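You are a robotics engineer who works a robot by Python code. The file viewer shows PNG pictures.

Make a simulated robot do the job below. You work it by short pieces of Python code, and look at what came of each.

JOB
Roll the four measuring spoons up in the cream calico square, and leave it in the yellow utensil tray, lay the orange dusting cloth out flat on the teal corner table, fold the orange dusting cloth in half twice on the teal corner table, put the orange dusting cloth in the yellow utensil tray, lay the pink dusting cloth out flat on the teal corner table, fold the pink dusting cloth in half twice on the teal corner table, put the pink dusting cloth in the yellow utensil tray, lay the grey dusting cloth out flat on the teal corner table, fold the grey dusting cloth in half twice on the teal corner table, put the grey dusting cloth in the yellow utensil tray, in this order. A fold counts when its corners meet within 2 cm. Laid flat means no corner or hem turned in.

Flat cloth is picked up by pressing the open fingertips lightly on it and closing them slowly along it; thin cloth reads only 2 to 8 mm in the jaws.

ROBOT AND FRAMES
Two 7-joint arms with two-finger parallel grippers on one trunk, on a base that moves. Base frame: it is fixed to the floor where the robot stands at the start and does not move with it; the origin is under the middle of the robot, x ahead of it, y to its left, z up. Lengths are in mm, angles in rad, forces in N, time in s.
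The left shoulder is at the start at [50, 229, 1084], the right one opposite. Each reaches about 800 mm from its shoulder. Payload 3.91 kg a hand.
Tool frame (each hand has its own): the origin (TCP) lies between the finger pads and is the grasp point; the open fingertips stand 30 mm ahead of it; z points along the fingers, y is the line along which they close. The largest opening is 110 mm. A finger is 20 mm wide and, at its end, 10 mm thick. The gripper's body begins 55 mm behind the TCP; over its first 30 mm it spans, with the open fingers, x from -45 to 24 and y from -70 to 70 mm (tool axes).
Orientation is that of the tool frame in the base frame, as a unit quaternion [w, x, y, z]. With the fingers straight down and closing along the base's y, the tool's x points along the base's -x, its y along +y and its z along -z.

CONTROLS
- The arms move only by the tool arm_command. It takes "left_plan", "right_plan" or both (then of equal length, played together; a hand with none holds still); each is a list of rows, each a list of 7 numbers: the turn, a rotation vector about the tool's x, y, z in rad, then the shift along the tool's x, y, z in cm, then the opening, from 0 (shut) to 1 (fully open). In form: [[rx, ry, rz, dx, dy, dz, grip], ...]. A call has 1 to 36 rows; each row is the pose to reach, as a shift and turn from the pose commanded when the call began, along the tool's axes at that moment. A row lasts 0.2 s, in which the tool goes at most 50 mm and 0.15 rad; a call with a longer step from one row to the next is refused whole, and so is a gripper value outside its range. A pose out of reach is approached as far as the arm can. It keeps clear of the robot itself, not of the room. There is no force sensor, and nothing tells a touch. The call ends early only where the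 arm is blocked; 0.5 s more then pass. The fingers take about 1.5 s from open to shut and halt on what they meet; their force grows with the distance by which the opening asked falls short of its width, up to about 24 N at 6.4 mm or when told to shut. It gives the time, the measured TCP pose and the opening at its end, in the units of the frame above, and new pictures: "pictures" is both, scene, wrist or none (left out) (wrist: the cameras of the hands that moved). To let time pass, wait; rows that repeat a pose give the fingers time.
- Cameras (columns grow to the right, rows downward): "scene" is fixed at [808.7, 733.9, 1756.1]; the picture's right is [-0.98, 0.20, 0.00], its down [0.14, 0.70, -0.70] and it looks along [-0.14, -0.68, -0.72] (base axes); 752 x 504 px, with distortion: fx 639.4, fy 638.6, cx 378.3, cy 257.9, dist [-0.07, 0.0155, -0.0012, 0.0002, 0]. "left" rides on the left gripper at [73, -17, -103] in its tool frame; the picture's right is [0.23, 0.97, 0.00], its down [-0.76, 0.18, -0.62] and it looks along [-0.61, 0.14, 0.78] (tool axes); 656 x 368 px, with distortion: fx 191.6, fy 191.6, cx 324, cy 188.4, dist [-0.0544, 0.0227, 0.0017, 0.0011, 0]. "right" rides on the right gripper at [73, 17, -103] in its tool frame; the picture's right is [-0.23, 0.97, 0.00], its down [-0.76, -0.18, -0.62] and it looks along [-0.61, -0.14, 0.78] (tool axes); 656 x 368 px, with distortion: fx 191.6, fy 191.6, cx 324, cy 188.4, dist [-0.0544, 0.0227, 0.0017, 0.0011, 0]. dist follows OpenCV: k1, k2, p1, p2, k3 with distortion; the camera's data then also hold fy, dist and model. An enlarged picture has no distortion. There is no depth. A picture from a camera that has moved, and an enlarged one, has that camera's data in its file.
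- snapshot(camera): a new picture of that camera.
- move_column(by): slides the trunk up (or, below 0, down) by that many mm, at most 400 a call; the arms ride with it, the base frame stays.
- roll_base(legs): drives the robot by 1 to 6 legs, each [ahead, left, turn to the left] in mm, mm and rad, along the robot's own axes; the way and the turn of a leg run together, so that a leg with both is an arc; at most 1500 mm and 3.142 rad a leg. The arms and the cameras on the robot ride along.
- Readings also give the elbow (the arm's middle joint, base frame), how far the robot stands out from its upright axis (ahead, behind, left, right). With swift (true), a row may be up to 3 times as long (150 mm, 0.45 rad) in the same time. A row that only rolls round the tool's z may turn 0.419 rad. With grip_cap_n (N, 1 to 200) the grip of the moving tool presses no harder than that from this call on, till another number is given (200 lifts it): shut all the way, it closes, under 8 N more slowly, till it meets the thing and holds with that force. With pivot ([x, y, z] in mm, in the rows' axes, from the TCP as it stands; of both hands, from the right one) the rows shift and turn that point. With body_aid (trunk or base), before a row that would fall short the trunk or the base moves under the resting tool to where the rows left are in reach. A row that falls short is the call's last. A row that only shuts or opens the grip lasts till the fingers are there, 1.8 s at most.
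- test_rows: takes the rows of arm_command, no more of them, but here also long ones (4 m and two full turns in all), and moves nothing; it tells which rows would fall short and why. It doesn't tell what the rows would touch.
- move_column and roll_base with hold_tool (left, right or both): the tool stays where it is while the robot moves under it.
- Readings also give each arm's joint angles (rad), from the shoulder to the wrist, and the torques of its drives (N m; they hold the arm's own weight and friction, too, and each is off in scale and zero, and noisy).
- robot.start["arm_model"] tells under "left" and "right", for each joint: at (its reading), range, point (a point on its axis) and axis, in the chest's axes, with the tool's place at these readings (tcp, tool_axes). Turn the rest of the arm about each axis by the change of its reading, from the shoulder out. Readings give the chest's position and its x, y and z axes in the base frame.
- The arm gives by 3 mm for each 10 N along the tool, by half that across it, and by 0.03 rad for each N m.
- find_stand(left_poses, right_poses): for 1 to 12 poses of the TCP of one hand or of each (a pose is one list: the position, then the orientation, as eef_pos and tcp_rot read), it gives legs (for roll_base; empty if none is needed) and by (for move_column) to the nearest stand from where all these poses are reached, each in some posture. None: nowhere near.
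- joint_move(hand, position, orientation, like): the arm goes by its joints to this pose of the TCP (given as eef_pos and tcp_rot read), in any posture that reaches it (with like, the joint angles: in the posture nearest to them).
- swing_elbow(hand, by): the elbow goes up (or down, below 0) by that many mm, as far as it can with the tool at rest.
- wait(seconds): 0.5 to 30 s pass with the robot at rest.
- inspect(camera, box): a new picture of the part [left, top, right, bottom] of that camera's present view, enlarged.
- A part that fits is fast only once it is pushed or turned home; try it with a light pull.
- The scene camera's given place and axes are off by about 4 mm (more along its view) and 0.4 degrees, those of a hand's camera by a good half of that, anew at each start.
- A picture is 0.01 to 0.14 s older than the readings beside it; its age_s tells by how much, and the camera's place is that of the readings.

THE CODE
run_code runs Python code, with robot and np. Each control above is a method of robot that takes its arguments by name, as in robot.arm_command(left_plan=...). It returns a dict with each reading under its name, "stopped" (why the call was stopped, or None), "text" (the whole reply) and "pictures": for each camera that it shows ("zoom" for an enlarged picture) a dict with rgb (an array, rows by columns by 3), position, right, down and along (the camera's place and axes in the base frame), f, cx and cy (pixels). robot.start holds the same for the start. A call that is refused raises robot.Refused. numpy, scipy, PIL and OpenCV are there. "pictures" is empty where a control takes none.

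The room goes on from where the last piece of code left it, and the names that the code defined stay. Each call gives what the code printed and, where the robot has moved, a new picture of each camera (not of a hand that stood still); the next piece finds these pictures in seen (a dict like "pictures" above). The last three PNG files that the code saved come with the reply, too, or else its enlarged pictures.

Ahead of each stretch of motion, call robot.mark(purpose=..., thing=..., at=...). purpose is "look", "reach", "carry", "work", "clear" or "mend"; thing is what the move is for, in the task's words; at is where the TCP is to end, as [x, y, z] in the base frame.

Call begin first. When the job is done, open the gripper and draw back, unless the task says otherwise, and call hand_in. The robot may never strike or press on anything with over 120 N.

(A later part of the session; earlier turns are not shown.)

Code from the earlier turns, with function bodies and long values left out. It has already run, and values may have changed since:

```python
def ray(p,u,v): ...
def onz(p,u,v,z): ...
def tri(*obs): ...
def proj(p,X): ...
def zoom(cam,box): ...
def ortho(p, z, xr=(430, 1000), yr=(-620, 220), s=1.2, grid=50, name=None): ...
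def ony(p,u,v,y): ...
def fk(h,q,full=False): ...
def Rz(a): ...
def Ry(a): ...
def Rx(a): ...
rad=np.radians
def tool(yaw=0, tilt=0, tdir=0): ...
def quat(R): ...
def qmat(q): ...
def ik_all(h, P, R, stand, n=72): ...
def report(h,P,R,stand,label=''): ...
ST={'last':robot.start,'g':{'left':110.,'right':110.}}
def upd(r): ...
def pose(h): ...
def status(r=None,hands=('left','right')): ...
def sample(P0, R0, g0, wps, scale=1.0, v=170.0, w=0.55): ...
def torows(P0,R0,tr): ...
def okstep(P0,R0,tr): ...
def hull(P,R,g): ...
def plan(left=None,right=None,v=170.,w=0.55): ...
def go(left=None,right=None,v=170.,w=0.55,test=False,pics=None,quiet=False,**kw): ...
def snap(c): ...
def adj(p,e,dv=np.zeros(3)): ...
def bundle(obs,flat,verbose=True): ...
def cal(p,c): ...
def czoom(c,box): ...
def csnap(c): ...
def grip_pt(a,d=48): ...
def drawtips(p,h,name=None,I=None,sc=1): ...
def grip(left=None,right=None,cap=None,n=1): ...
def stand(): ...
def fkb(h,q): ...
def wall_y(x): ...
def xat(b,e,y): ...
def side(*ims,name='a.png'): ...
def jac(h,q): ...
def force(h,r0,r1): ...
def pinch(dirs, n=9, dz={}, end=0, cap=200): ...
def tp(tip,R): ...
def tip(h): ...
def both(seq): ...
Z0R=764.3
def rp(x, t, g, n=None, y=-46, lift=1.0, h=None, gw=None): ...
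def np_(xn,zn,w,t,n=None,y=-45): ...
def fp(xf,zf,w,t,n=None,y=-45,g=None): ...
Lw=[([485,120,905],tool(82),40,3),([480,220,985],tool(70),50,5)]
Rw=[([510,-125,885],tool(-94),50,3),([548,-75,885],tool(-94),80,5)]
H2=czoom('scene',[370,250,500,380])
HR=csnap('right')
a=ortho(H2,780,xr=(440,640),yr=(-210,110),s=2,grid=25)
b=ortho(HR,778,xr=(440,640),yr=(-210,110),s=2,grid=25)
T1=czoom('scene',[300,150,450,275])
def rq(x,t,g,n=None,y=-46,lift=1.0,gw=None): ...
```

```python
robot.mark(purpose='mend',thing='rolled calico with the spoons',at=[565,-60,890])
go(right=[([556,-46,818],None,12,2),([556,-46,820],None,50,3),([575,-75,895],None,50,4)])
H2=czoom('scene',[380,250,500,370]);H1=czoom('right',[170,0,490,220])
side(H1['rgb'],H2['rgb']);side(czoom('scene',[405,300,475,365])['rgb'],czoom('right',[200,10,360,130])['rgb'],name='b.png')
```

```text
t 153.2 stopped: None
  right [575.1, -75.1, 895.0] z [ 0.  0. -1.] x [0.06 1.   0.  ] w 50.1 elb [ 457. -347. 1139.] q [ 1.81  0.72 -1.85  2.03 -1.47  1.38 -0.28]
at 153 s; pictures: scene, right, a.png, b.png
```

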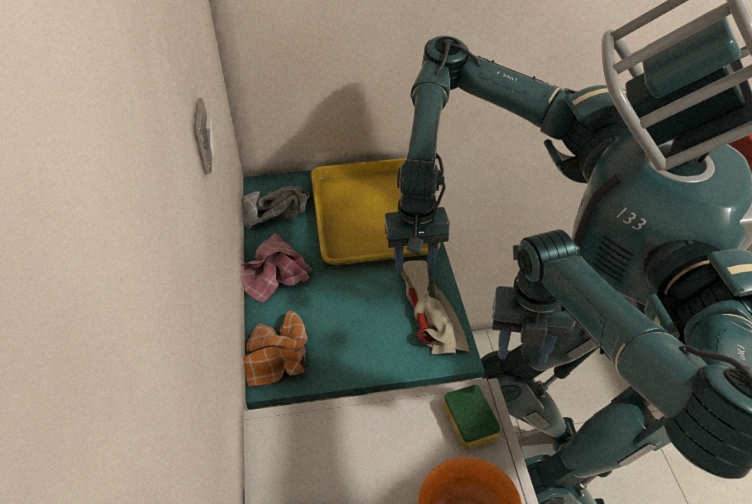

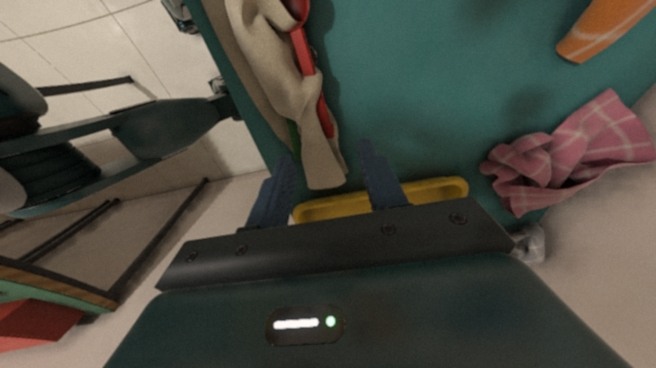

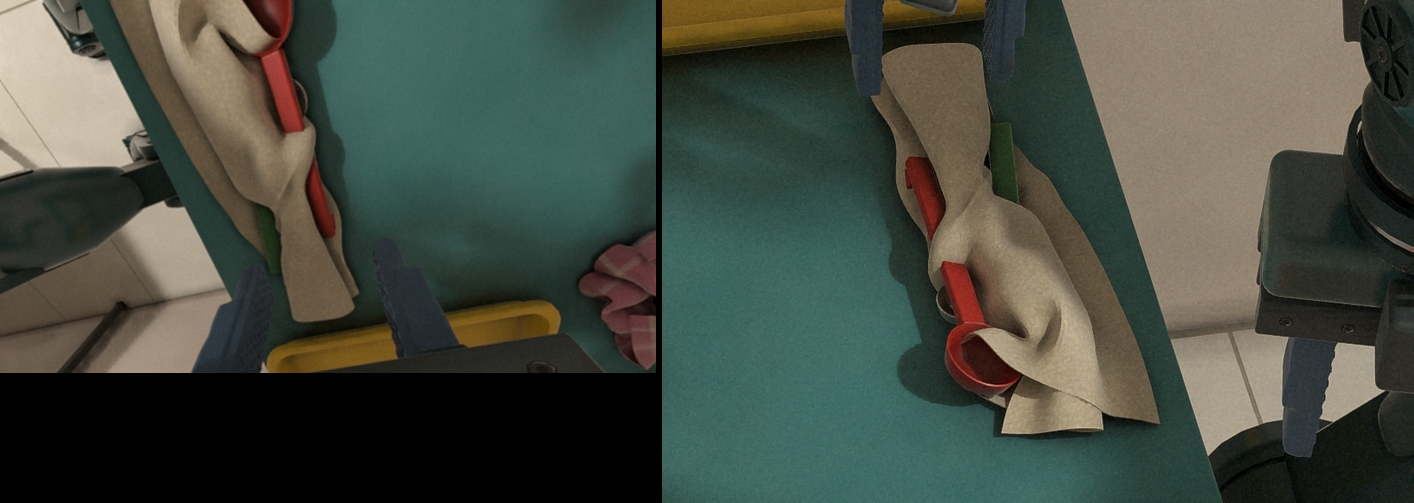

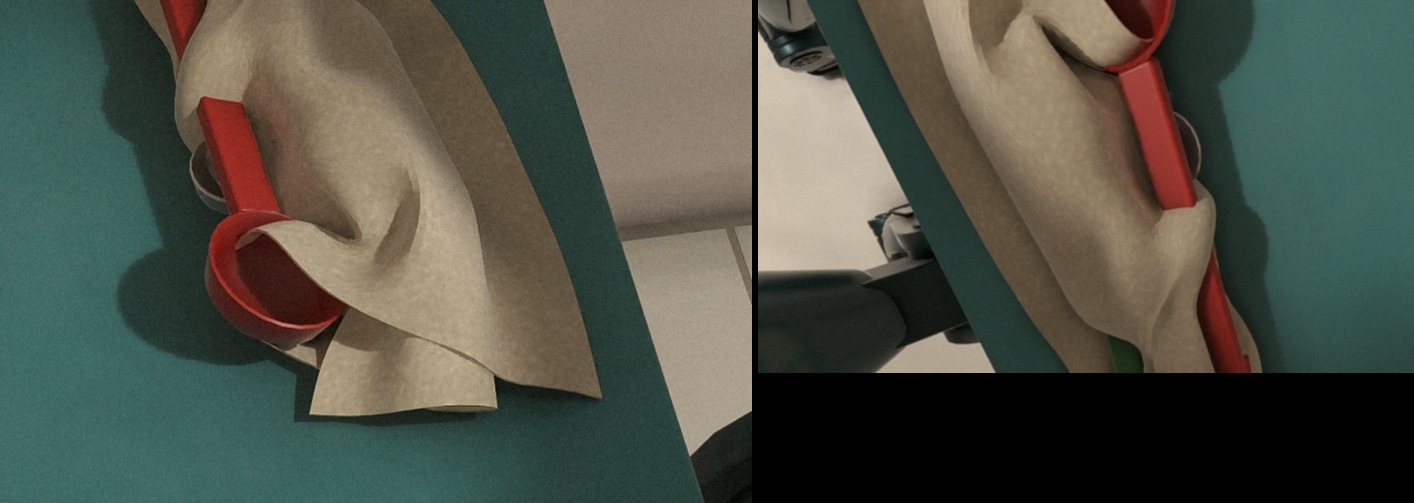

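```python
offR=np.array([3.5,5,-3.0]);offL=np.array([-2,-5,-4.5])
def shifted(p,d):
    q=dict(p);q['position']=np.array(p['position'])+d;return q
S=shifted(H2,offR)
print('neck',tri((H1,273,52),(S,307,322)));print('loop',tri((H1,294,129),(S,292,264)));print('end',tri((H1,329,234),(S,254,158)))
print('green end',tri((H1,273,273),(S,339,124)))
HR=csnap('right');HS=czoom('scene',[380,250,500,370])
side(ortho(shifted(HS,offR),785,xr=(460,640),yr=(-200,100),s=2.2,grid=25),ortho(HR,785,xr=(460,640),yr=(-200,100),s=2.2,grid=25))
side(czoom('right',[260,90,380,200])['rgb'],czoom('scene',[395,255,455,315])['rgb'],name='b.png')
```

```text
neck (array([575.27607589,  12.97694004, 787.51826769]), [0.9, 0.9])
loop (array([573.85578812, -22.11607925, 786.94799477]), [0.5, 0.5])
end (array([576.23102944, -88.87330444, 788.40723246]), [0.2, 0.2])
green end (array([ 525.66352202, -111.01191643,  778.97097604]), [1.9, 1.9])
at 153 s; pictures: a.png, b.png
```

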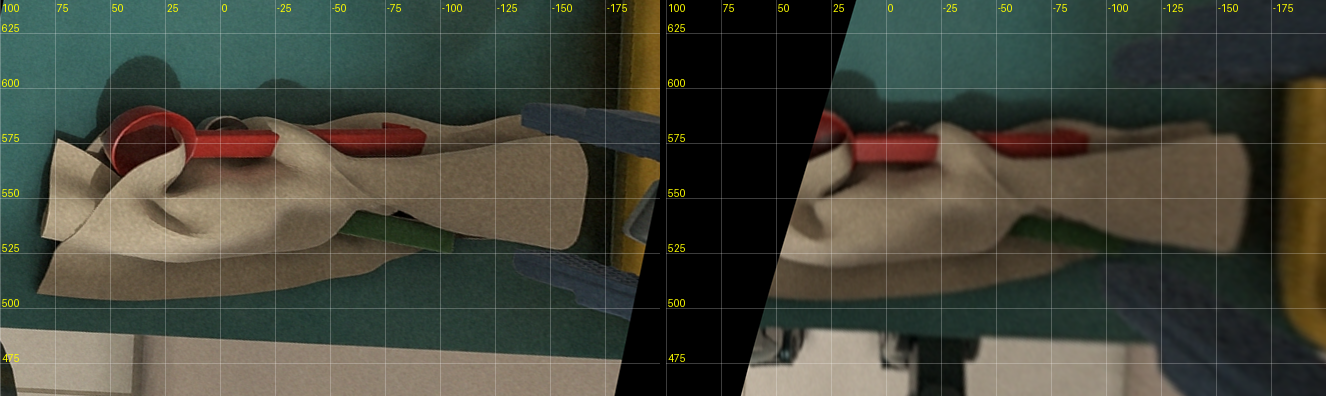

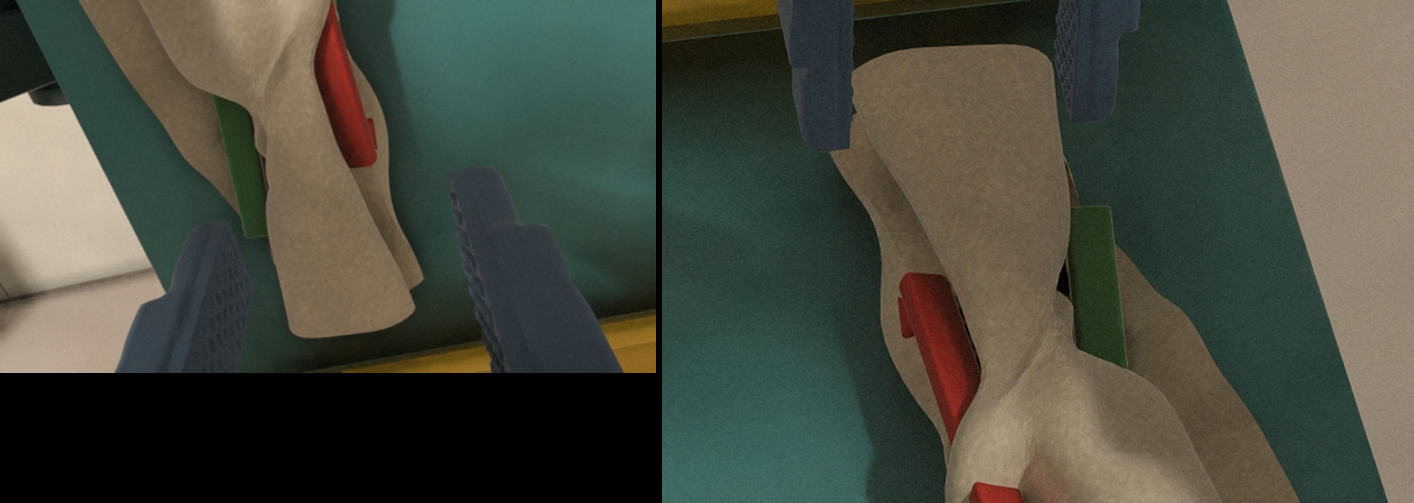

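```python
robot.mark(purpose='mend',thing='red measuring spoon',at=[575,-2,809])
go(right=[([576,-4,845],tool(-90),24,4),([576,-2,809],None,22,4)],quiet=True)
grip(right=0,cap=14)
side(czoom('right',[230,40,430,200])['rgb'],czoom('scene',[390,275,490,365])['rgb'])
```

```text
widths 49.9 12.4 None
at 157 s; pictures: scene, right, a.png
```

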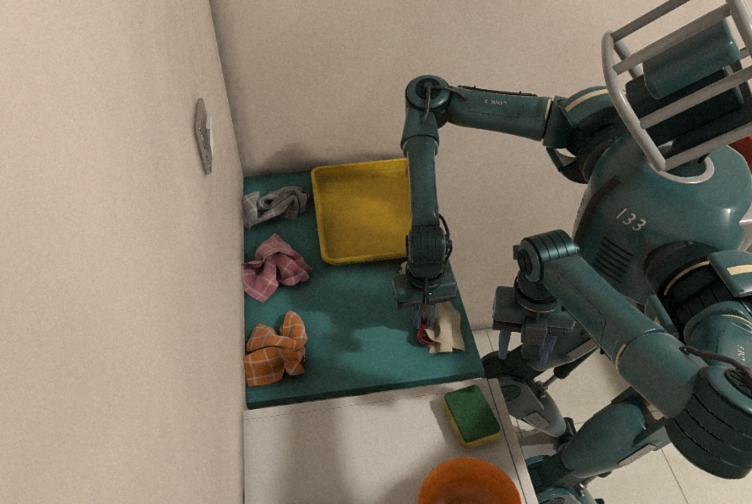

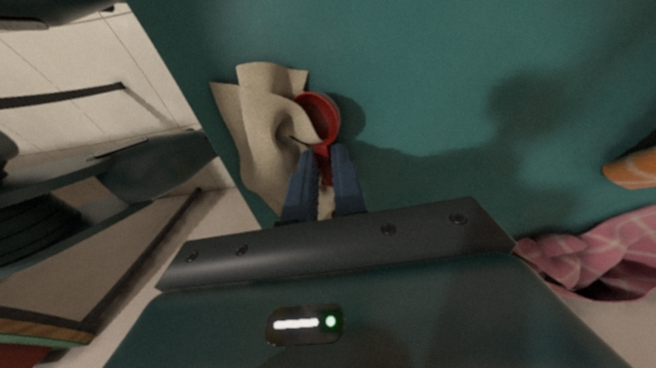

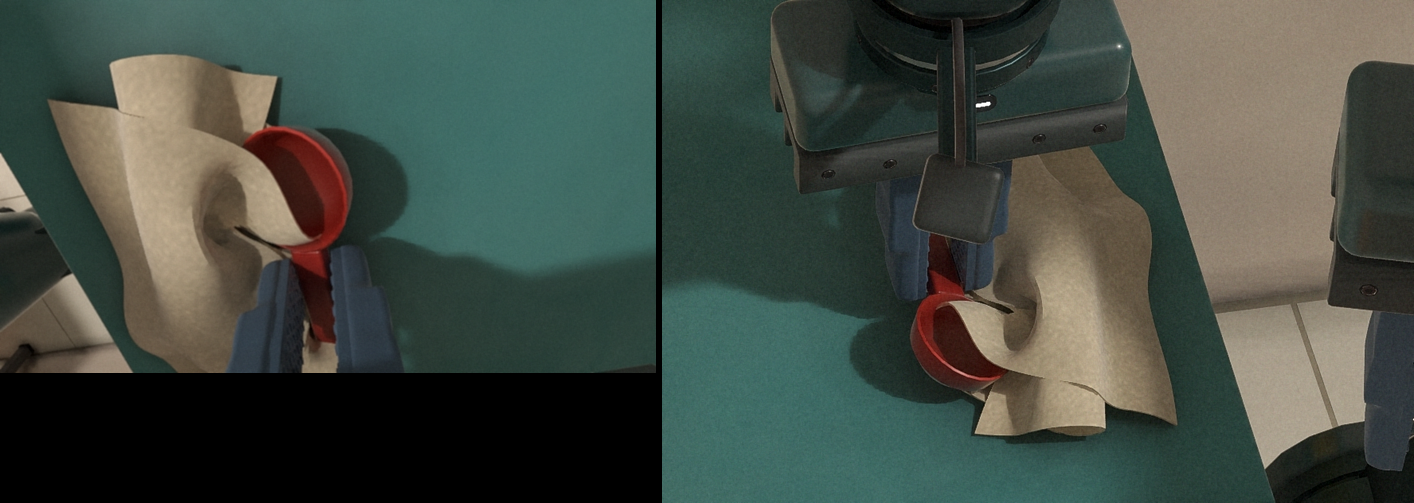

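```python
go(right=[([590,4,830],None,0,3),([640,20,850],None,0,5)])
side(czoom('right',[170,20,490,220])['rgb'],czoom('scene',[350,255,490,375])['rgb'])
```

```text
t 158.6 stopped: None
  right [640.3, 19.8, 849.8] z [-0.01 -0.   -1.  ] x [-0.  1. -0.] w 12.4 elb [ 518. -246. 1109.] q [ 1.67  0.35 -1.84  1.62 -1.48  1.33 -0.37]
at 159 s; pictures: scene, right, a.png
```

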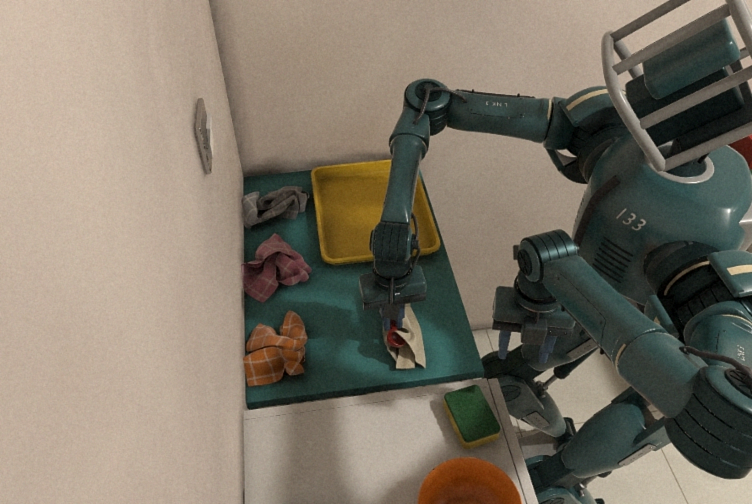

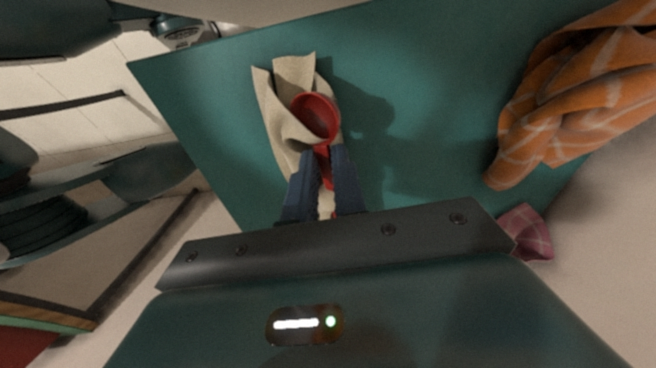

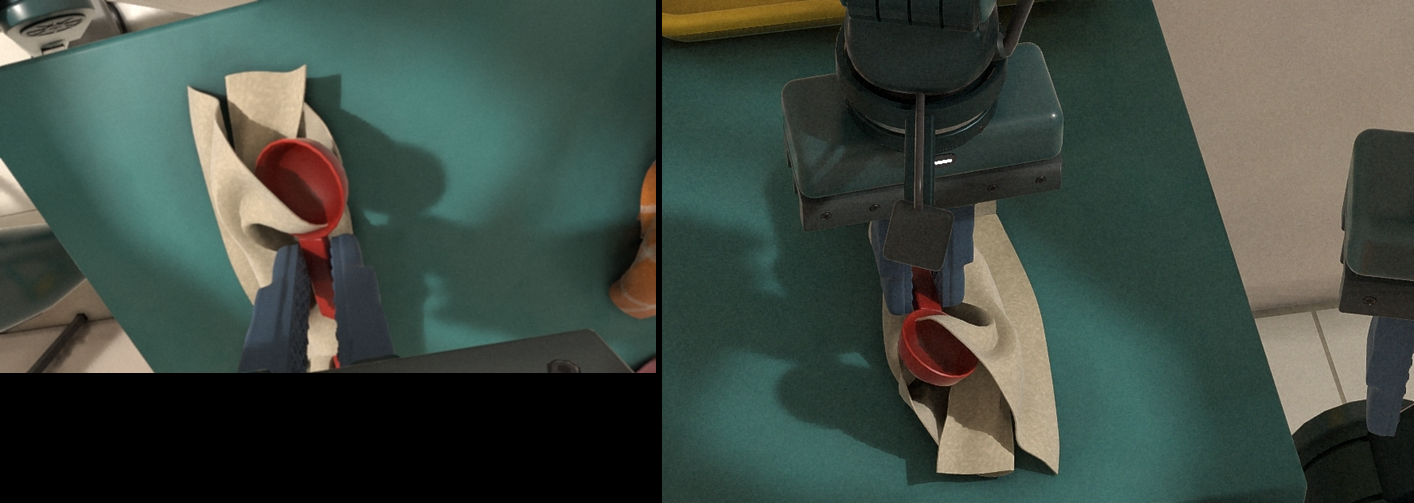

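```python
R1=tool(-90,62,0)
wp=[(tp([648,5,822],tool(-90,30,0)),tool(-90,30,0),0,5),(tp([660,-5,826],R1),R1,0,5)]
go(right=wp,test=True)
go(right=wp)
side(czoom('right',[170,20,490,220])['rgb'],czoom('scene',[340,255,480,375])['rgb'])
```

```text
right rows 10 min tip z 817 body z 804 max x 706 y -50..110
every row is in reach
t 161.5 stopped: None
  right [633.2, -4.8, 840.2] z [ 0.88  0.   -0.47] x [-0.  1.  0.] w 12.4 elb [ 523. -220. 1133.] q [ 1.78  0.25 -2.37  2.18 -2.85  1.48  0.79]
at 162 s; pictures: scene, right, a.png
```

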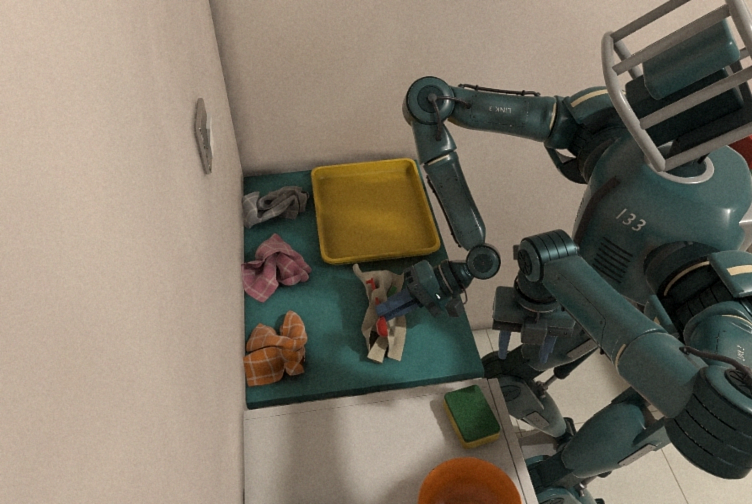

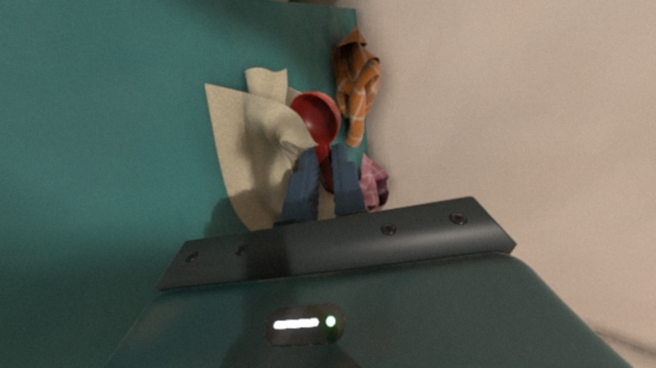

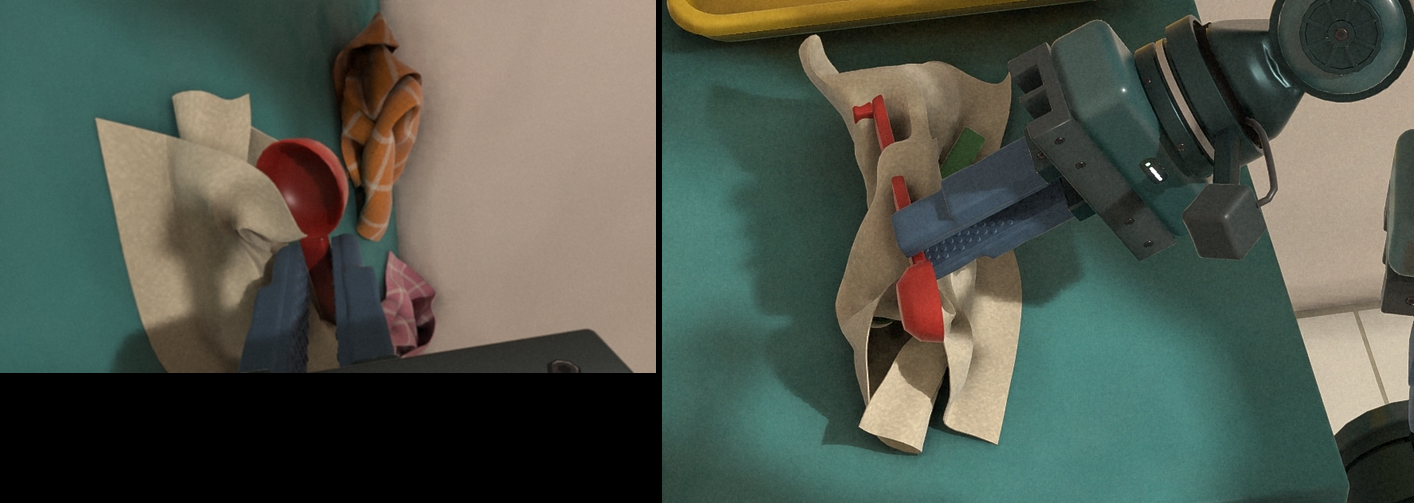

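```python
go(right=[(tp([650,0,812],tool(-90,30,0)),tool(-90,30,0),0,5),([640,0,814],tool(-90),0,5)],quiet=True)
grip(right=24)
go(right=[([640,-8,860],None,30,3),([635,-120,885],tool(-90),70,4)])
HS=czoom('scene',[335,255,475,375]);HR=csnap('right')
side(ortho(shifted(HS,offR),780,xr=(540,740),yr=(-200,100),s=2.2,grid=25),ortho(HR,780,xr=(540,740),yr=(-200,100),s=2.2,grid=25))
side(czoom('right',[200,0,460,180])['rgb'],HS['rgb'],name='b.png')
```

```text
widths 49.9 24.4 None
t 170.0 stopped: None
  right [634.9, -121.4, 885.1] z [ 0.01  0.   -1.  ] x [-0.  1.  0.] w 69.5 elb [ 451. -343. 1164.] q [ 1.94  0.7  -2.09  1.81 -1.35  1.25 -0.62]
at 170 s; pictures: scene, right, a.png, b.png
```

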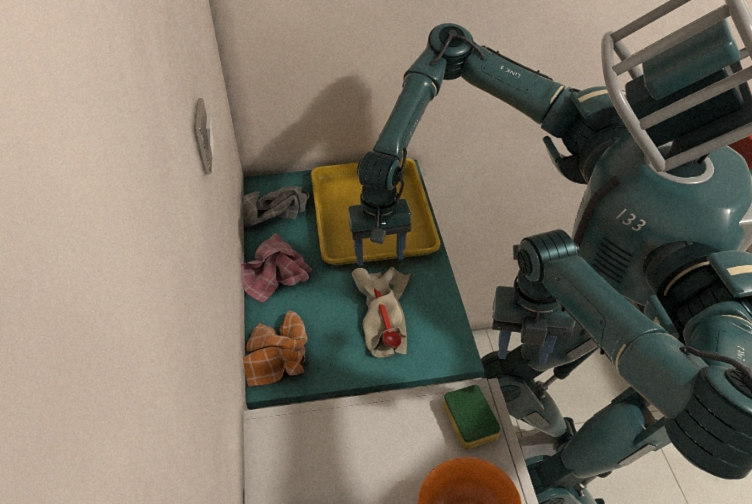

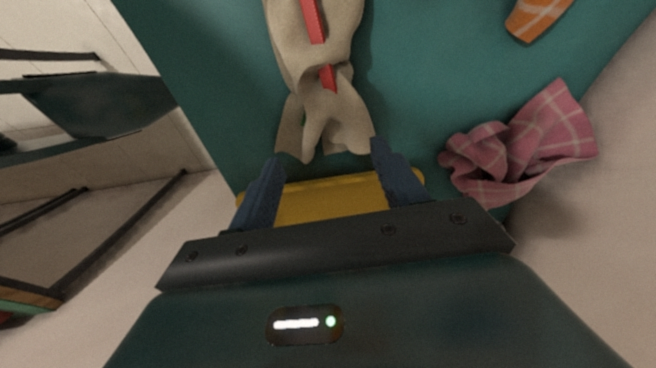

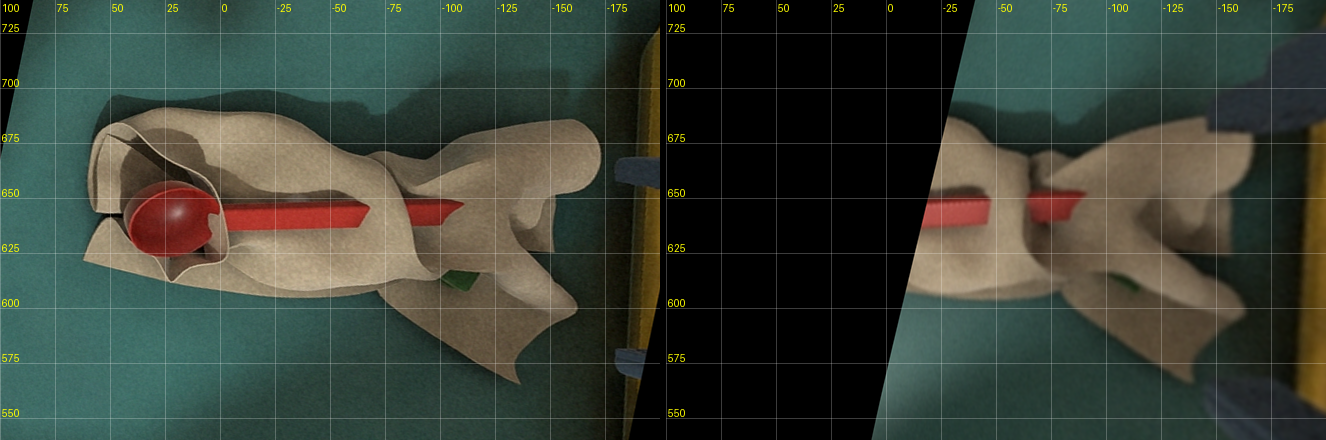

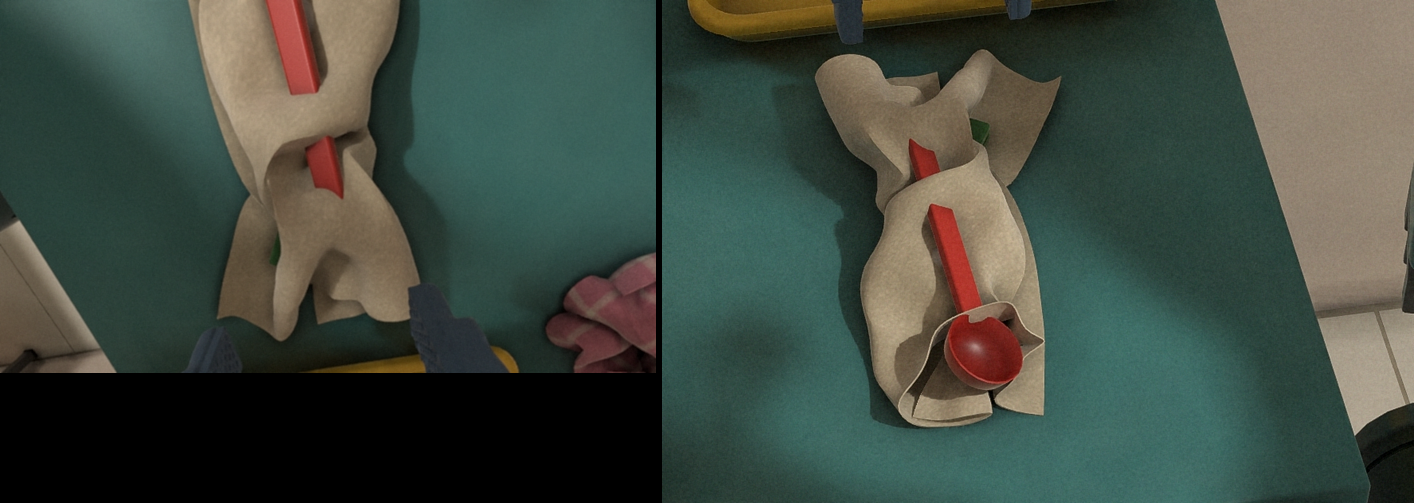

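```python
print('lobe',tri((shifted(HS,offR),188,57),(czoom('right',[200,0,460,180]),395,322)))
RL=tool(90,16,-90)
Lw=[([560,130,930],tool(84,8,-90),56,5),(tp([638,22,840],RL),RL,56,5)]
Rw=[([668,-150,850],tool(-90),52,10)]
robot.mark(purpose='mend',thing='red measuring spoon and calico',at=[668,-150,850])
go(left=Lw,right=Rw)
HL=czoom('left',[200,20,460,220]);HR=czoom('right',[200,20,460,220])
side(HL['rgb'],HR['rgb'])
```

```text
lobe (array([ 668.77420646, -158.24149828,  793.80692425]), [0.9, 0.9])
t 172.6 stopped: None
  left [639.4, 30.9, 868.7] z [-0.   -0.28 -0.96] x [ 0.   -0.96  0.28] w 55.9 elb [ 546.  352. 1147.] q [ 1.8   0.23 -1.97  1.58 -1.24  0.96 -0.31]
  right [668.8, -149.8, 850.1] z [-0.01  0.   -1.  ] x [0. 1. 0.] w 52.4 elb [ 460. -340. 1141.] q [ 1.84  0.69 -2.1   1.63 -1.37  1.22 -0.76]
at 173 s; pictures: scene, right, left, a.png
```

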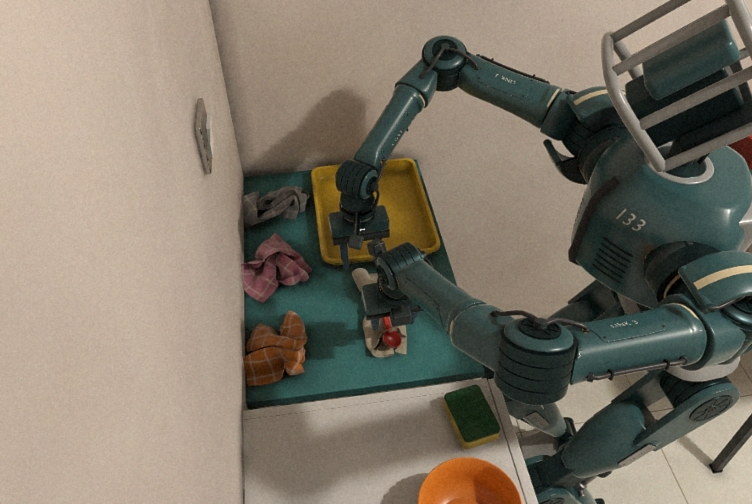

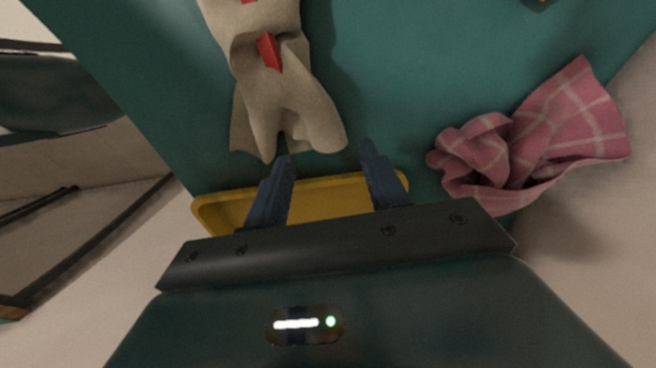

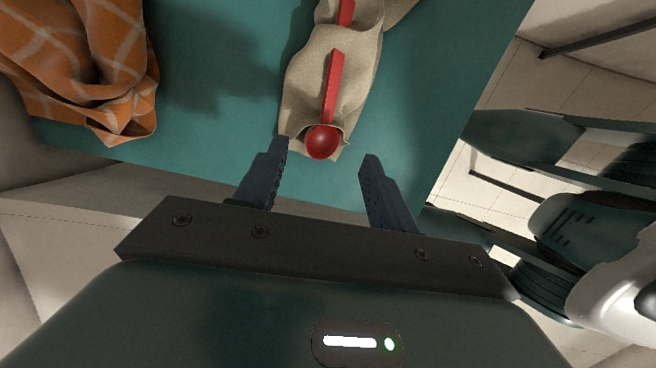

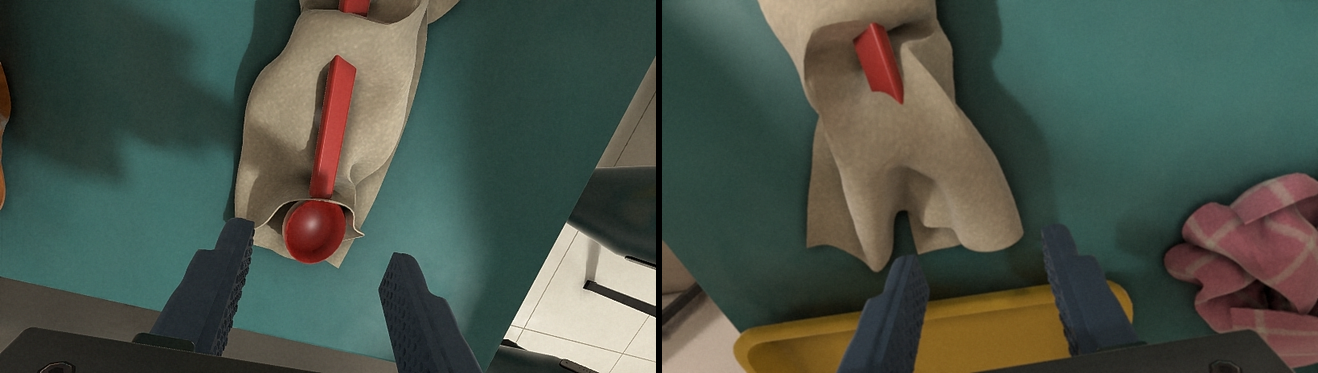

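```python
SL=shifted(HS,offL)
bc=tri((HL,315,231),(SL,321,346));print('bowl',bc,'dia',63/HL['f']*((bc[0]-HL['position'])@HL['along']))
print('loop',tri((HL,337,56),(SL,270,206)),'near cloth tip',tri((HL,364,235),(SL,382,342)))
print('lobe',tri((HR,332,250),(shifted(HS,offR),188,57)),onz(HR,290,235,785),onz(HR,359,235,785))
go(right=[([668,-146,799],tool(-90),50,5)],quiet=True)
grip(right=0,cap=200)
side(czoom('right',[200,20,460,220])['rgb'],czoom('left',[200,20,460,220])['rgb'])
```

```text
bowl (array([636.19406637,  18.48887063, 790.24412702]), [0.2, 0.2]) dia 35.16273198356683
loop (array([643.69846967, -60.33684622, 797.86165835]), [0.3, 0.3]) near cloth tip (array([606.89364872,  15.87833718, 782.18507953]), [0.4, 0.4])
lobe (array([ 669.62781798, -157.89730115,  793.52674208]), [1.6, 1.6]) [ 650.60510587 -148.94674469  785.        ] [ 686.0941206  -157.15318883  785.        ]
widths 55.9 27.6 None
at 175 s; pictures: scene, right, a.png
```

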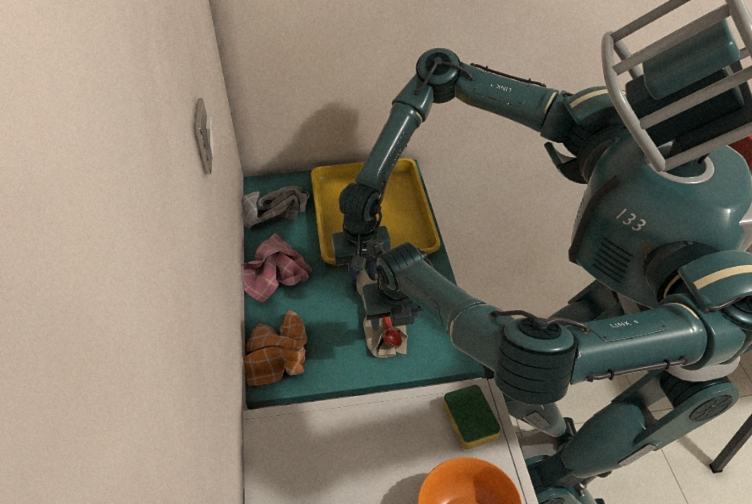

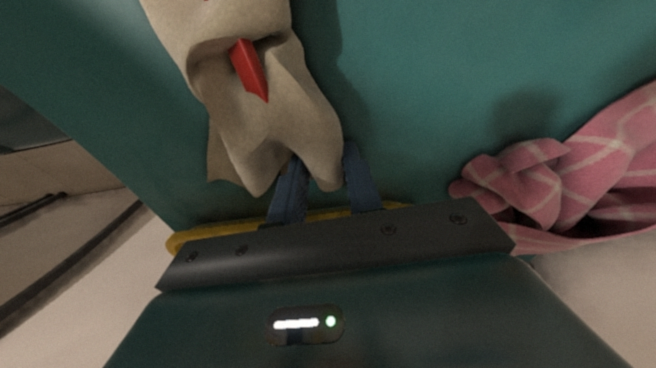

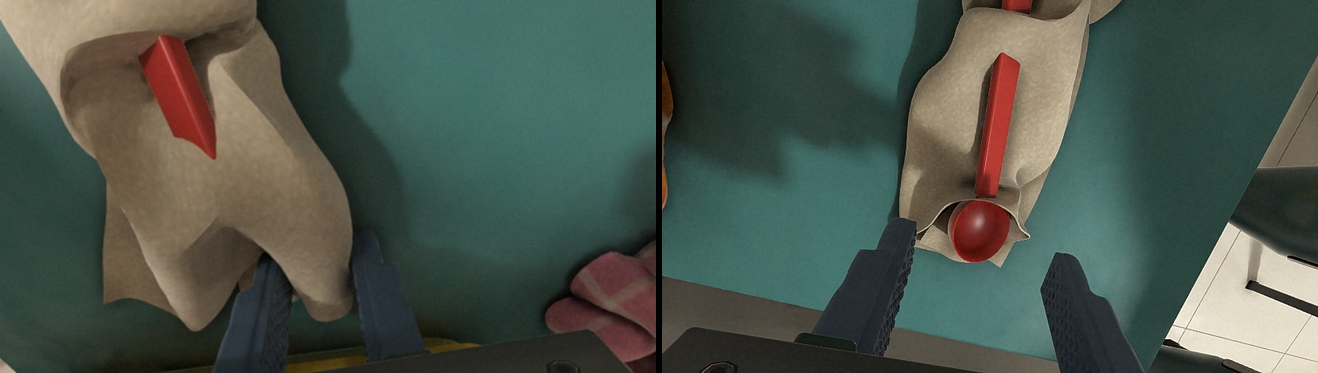

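```python
go(left=[(tp([637,25,805],RL),RL,46,3),(tp([637,22,777],RL),RL,43,3)],quiet=True)
grip(left=0,cap=200)
side(czoom('right',[200,20,460,220])['rgb'],czoom('left',[200,20,460,220])['rgb'])
```

```text
widths 15.9 27.1 None
at 179 s; pictures: scene, left, a.png
```

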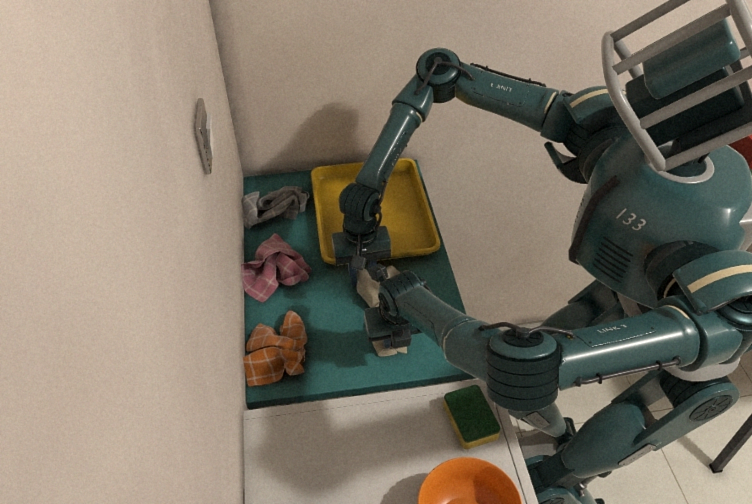

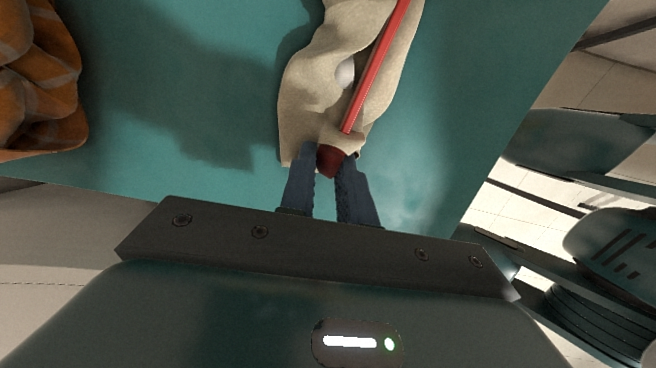

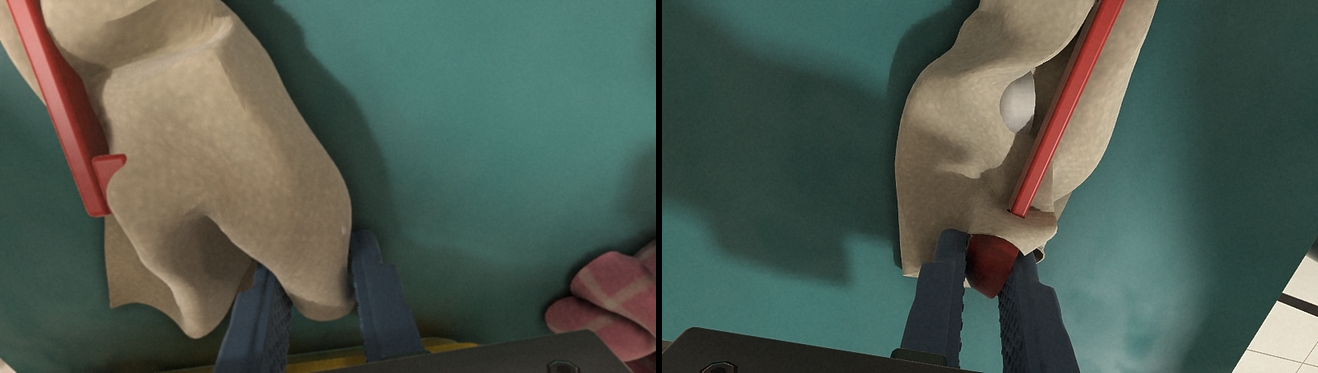

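```python
go(left=[(tp([640,40,805],RL),RL,0,4),(tp([644,72,830],RL),RL,0,5)])
side(czoom('right',[200,0,460,200])['rgb'],czoom('left',[200,20,460,220])['rgb'])
```

```text
t 184.2 stopped: None
  left [643.0, 79.3, 859.0] z [-0.   -0.27 -0.96] x [ 0.01 -0.96  0.27] w 16.1 elb [ 538.  392. 1148.] q [ 1.81  0.36 -2.02  1.66 -1.26  0.94 -0.35]
at 185 s; pictures: scene, left, a.png
```

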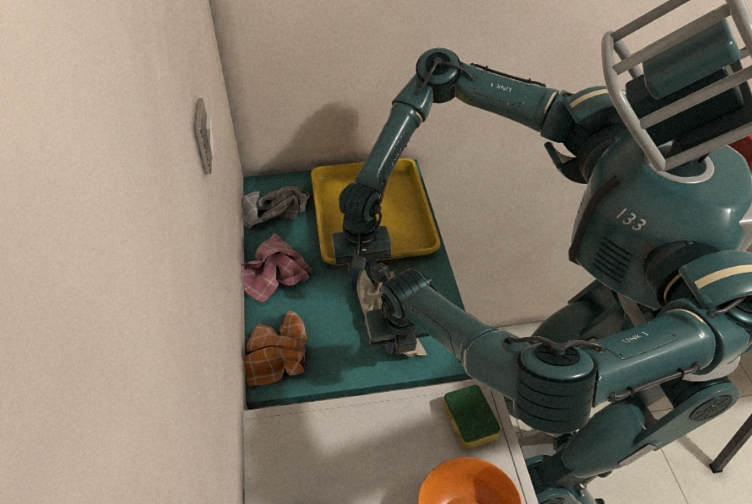

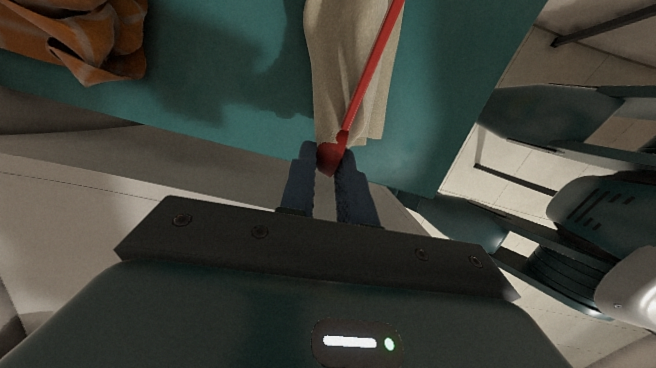

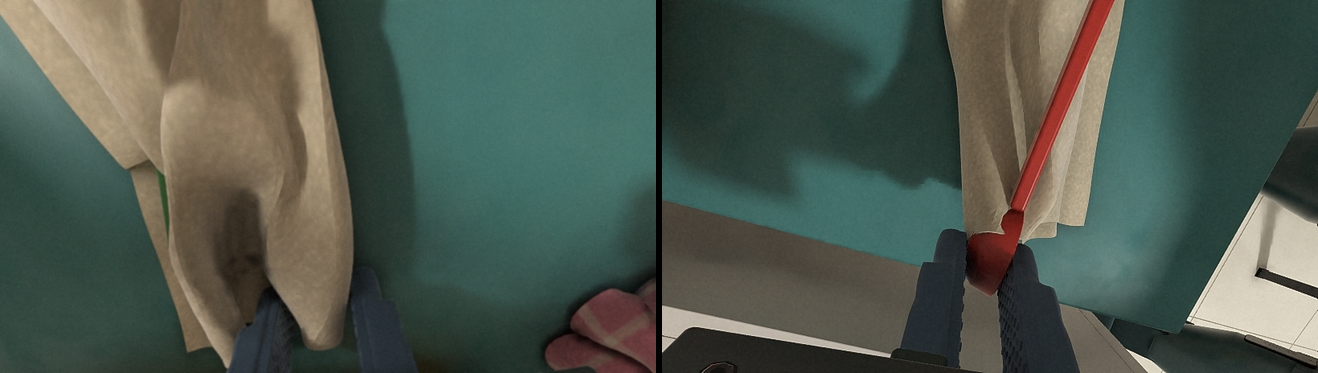

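```python
r0=ST['last']
r1=go(left=[(tp([645,92,838],RL),RL,0,4)])
print(force('left',r0,r1).round(1),force('right',r0,r1).round(1),r1['right_width'],r1['right_eef_pos'])
side(czoom('right',[200,0,460,200])['rgb'],czoom('left',[260,90,400,200])['rgb'])
```

```text
t 189.4 stopped: None
  left [644.9, 101.0, 866.0] z [ 0.01 -0.28 -0.96] x [ 0.   -0.96  0.28] w 16.1 elb [ 531.  413. 1150.] q [ 1.83  0.43 -2.02  1.71 -1.26  0.94 -0.39]
[-0.3  0.9  0.9] [-0.2  0.4 -0.2] 25.3 [667.5, -146.1, 799.0]
at 190 s; pictures: scene, right, left, a.png
```

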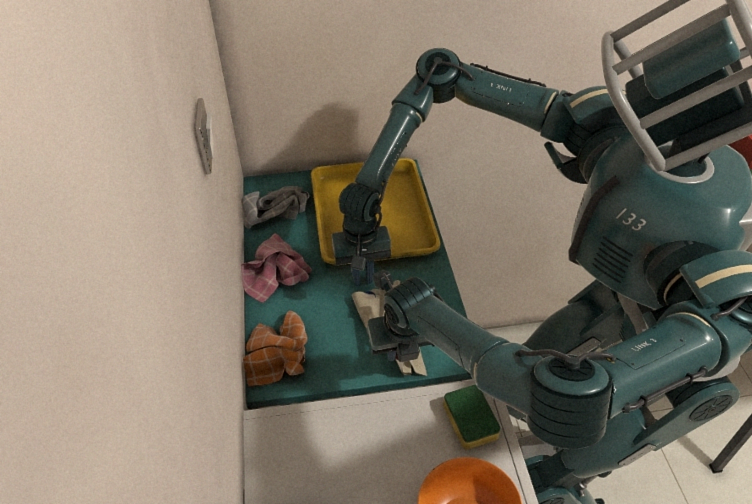

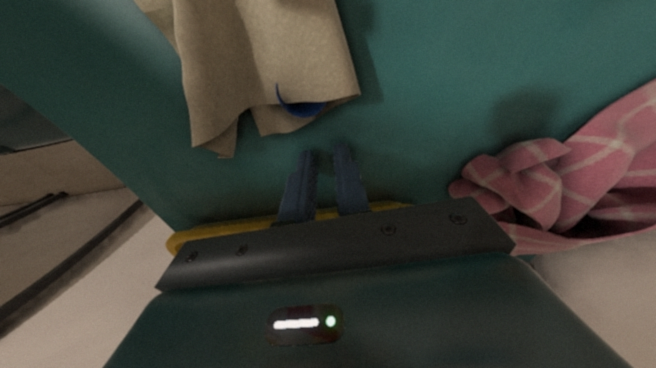

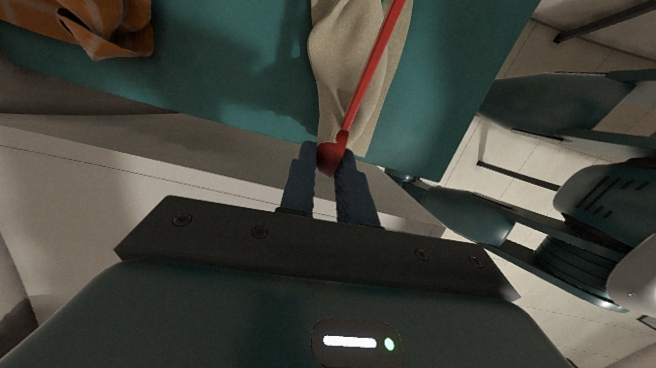

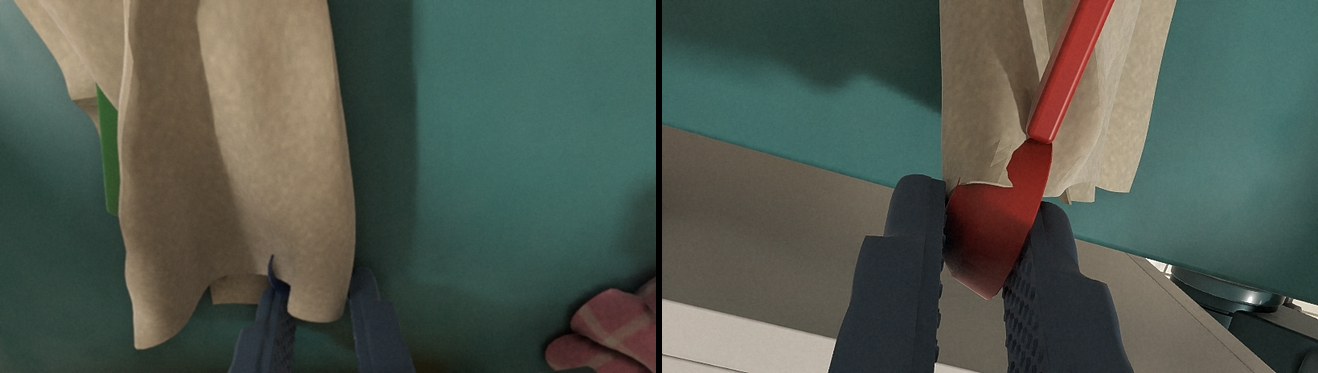

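```python
upd(robot.wait(seconds=0.5));status()
A=czoom('left',[285,110,375,190]);B=czoom('right',[130,0,400,170]);C=czoom('scene',[340,270,450,390])
side(A['rgb'],B['rgb']);
side(C['rgb'],ortho(csnap('right'),778,xr=(560,740),yr=(-180,0),s=2.8,grid=25),name='b.png')
```

```text
t 192.8 stopped: None
  left [644.8, 100.8, 866.0] z [ 0.01 -0.28 -0.96] x [ 0.   -0.96  0.28] w 15.9 elb [ 531.  413. 1151.] q [ 1.83  0.43 -2.02  1.71 -1.26  0.94 -0.39]
  right [667.5, -146.3, 799.0] z [ 0. -0. -1.] x [ 0.  1. -0.] w 0.0 elb [ 471. -332. 1121.] q [ 1.75  0.66 -2.15  1.61 -1.43  1.11 -0.74]
at 193 s; pictures: scene, right, a.png, b.png
```

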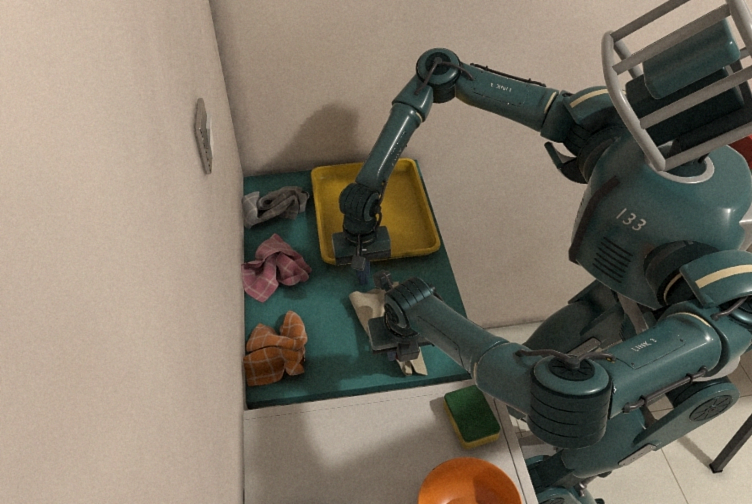

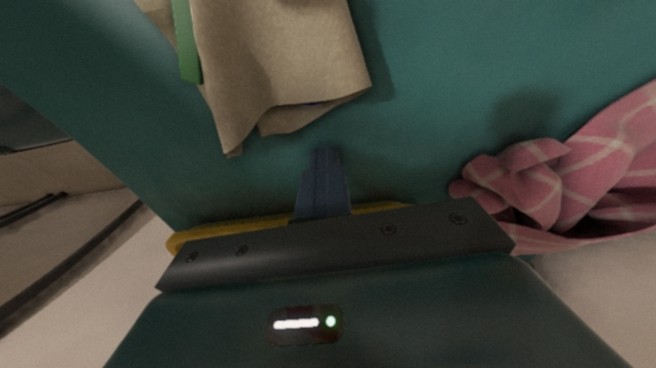

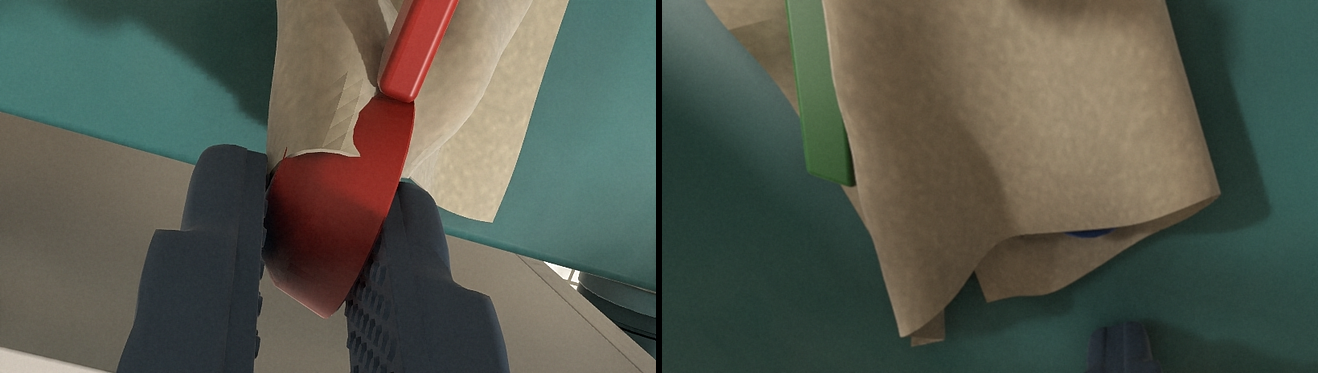

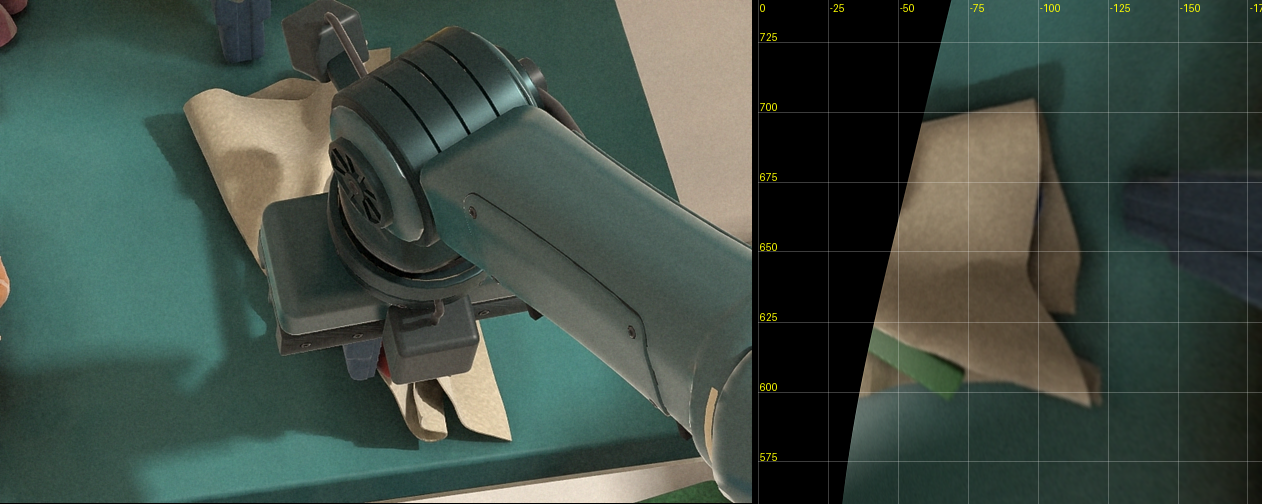

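```python
Rz_=czoom('right',[200,20,460,220]);Lz=czoom('left',[200,20,460,220]);Lfull=csnap('left')
Pn,Rn=pose('left');Pg=tp([637,22,777],RL)
d=Pn-Pg  # left hand has only been translated since
LR=offR-offL  # left told -> right told
o,dr=ray(Rz_,99,215);o=o+d
oL,a=ray(Lz,356,212);_,b=ray(Lz,445,5);n=np.cross(a,b);oL=oL+LR
t=(oL-o)@n/(dr@n);end=o+dr*t;print('end (right told)',end.round(1))
o2,dr2=ray(Rz_,16,2);o2=o2+d;t=(oL-o2)@n/(dr2@n);mid=o2+dr2*t;print('mid',mid.round(1),'left tip',(tip('left')+LR).round(1))
u=(mid-end)/np.linalg.norm(mid-end);print(u.round(2),(end+u*103).round(1),proj(Lz,end+u*103-LR))
```

```text
end (right told) [629.9 -21.  880.5]
mid [634.6  18.8 872.3] left tip [650.5 102.4 838.7]
[ 0.12  0.97 -0.2 ] [641.8  79.2 859.7] [[355.21243362 213.83175551]]
at 193 s; pictures: 275_zoom.png, 276_zoom.png
```

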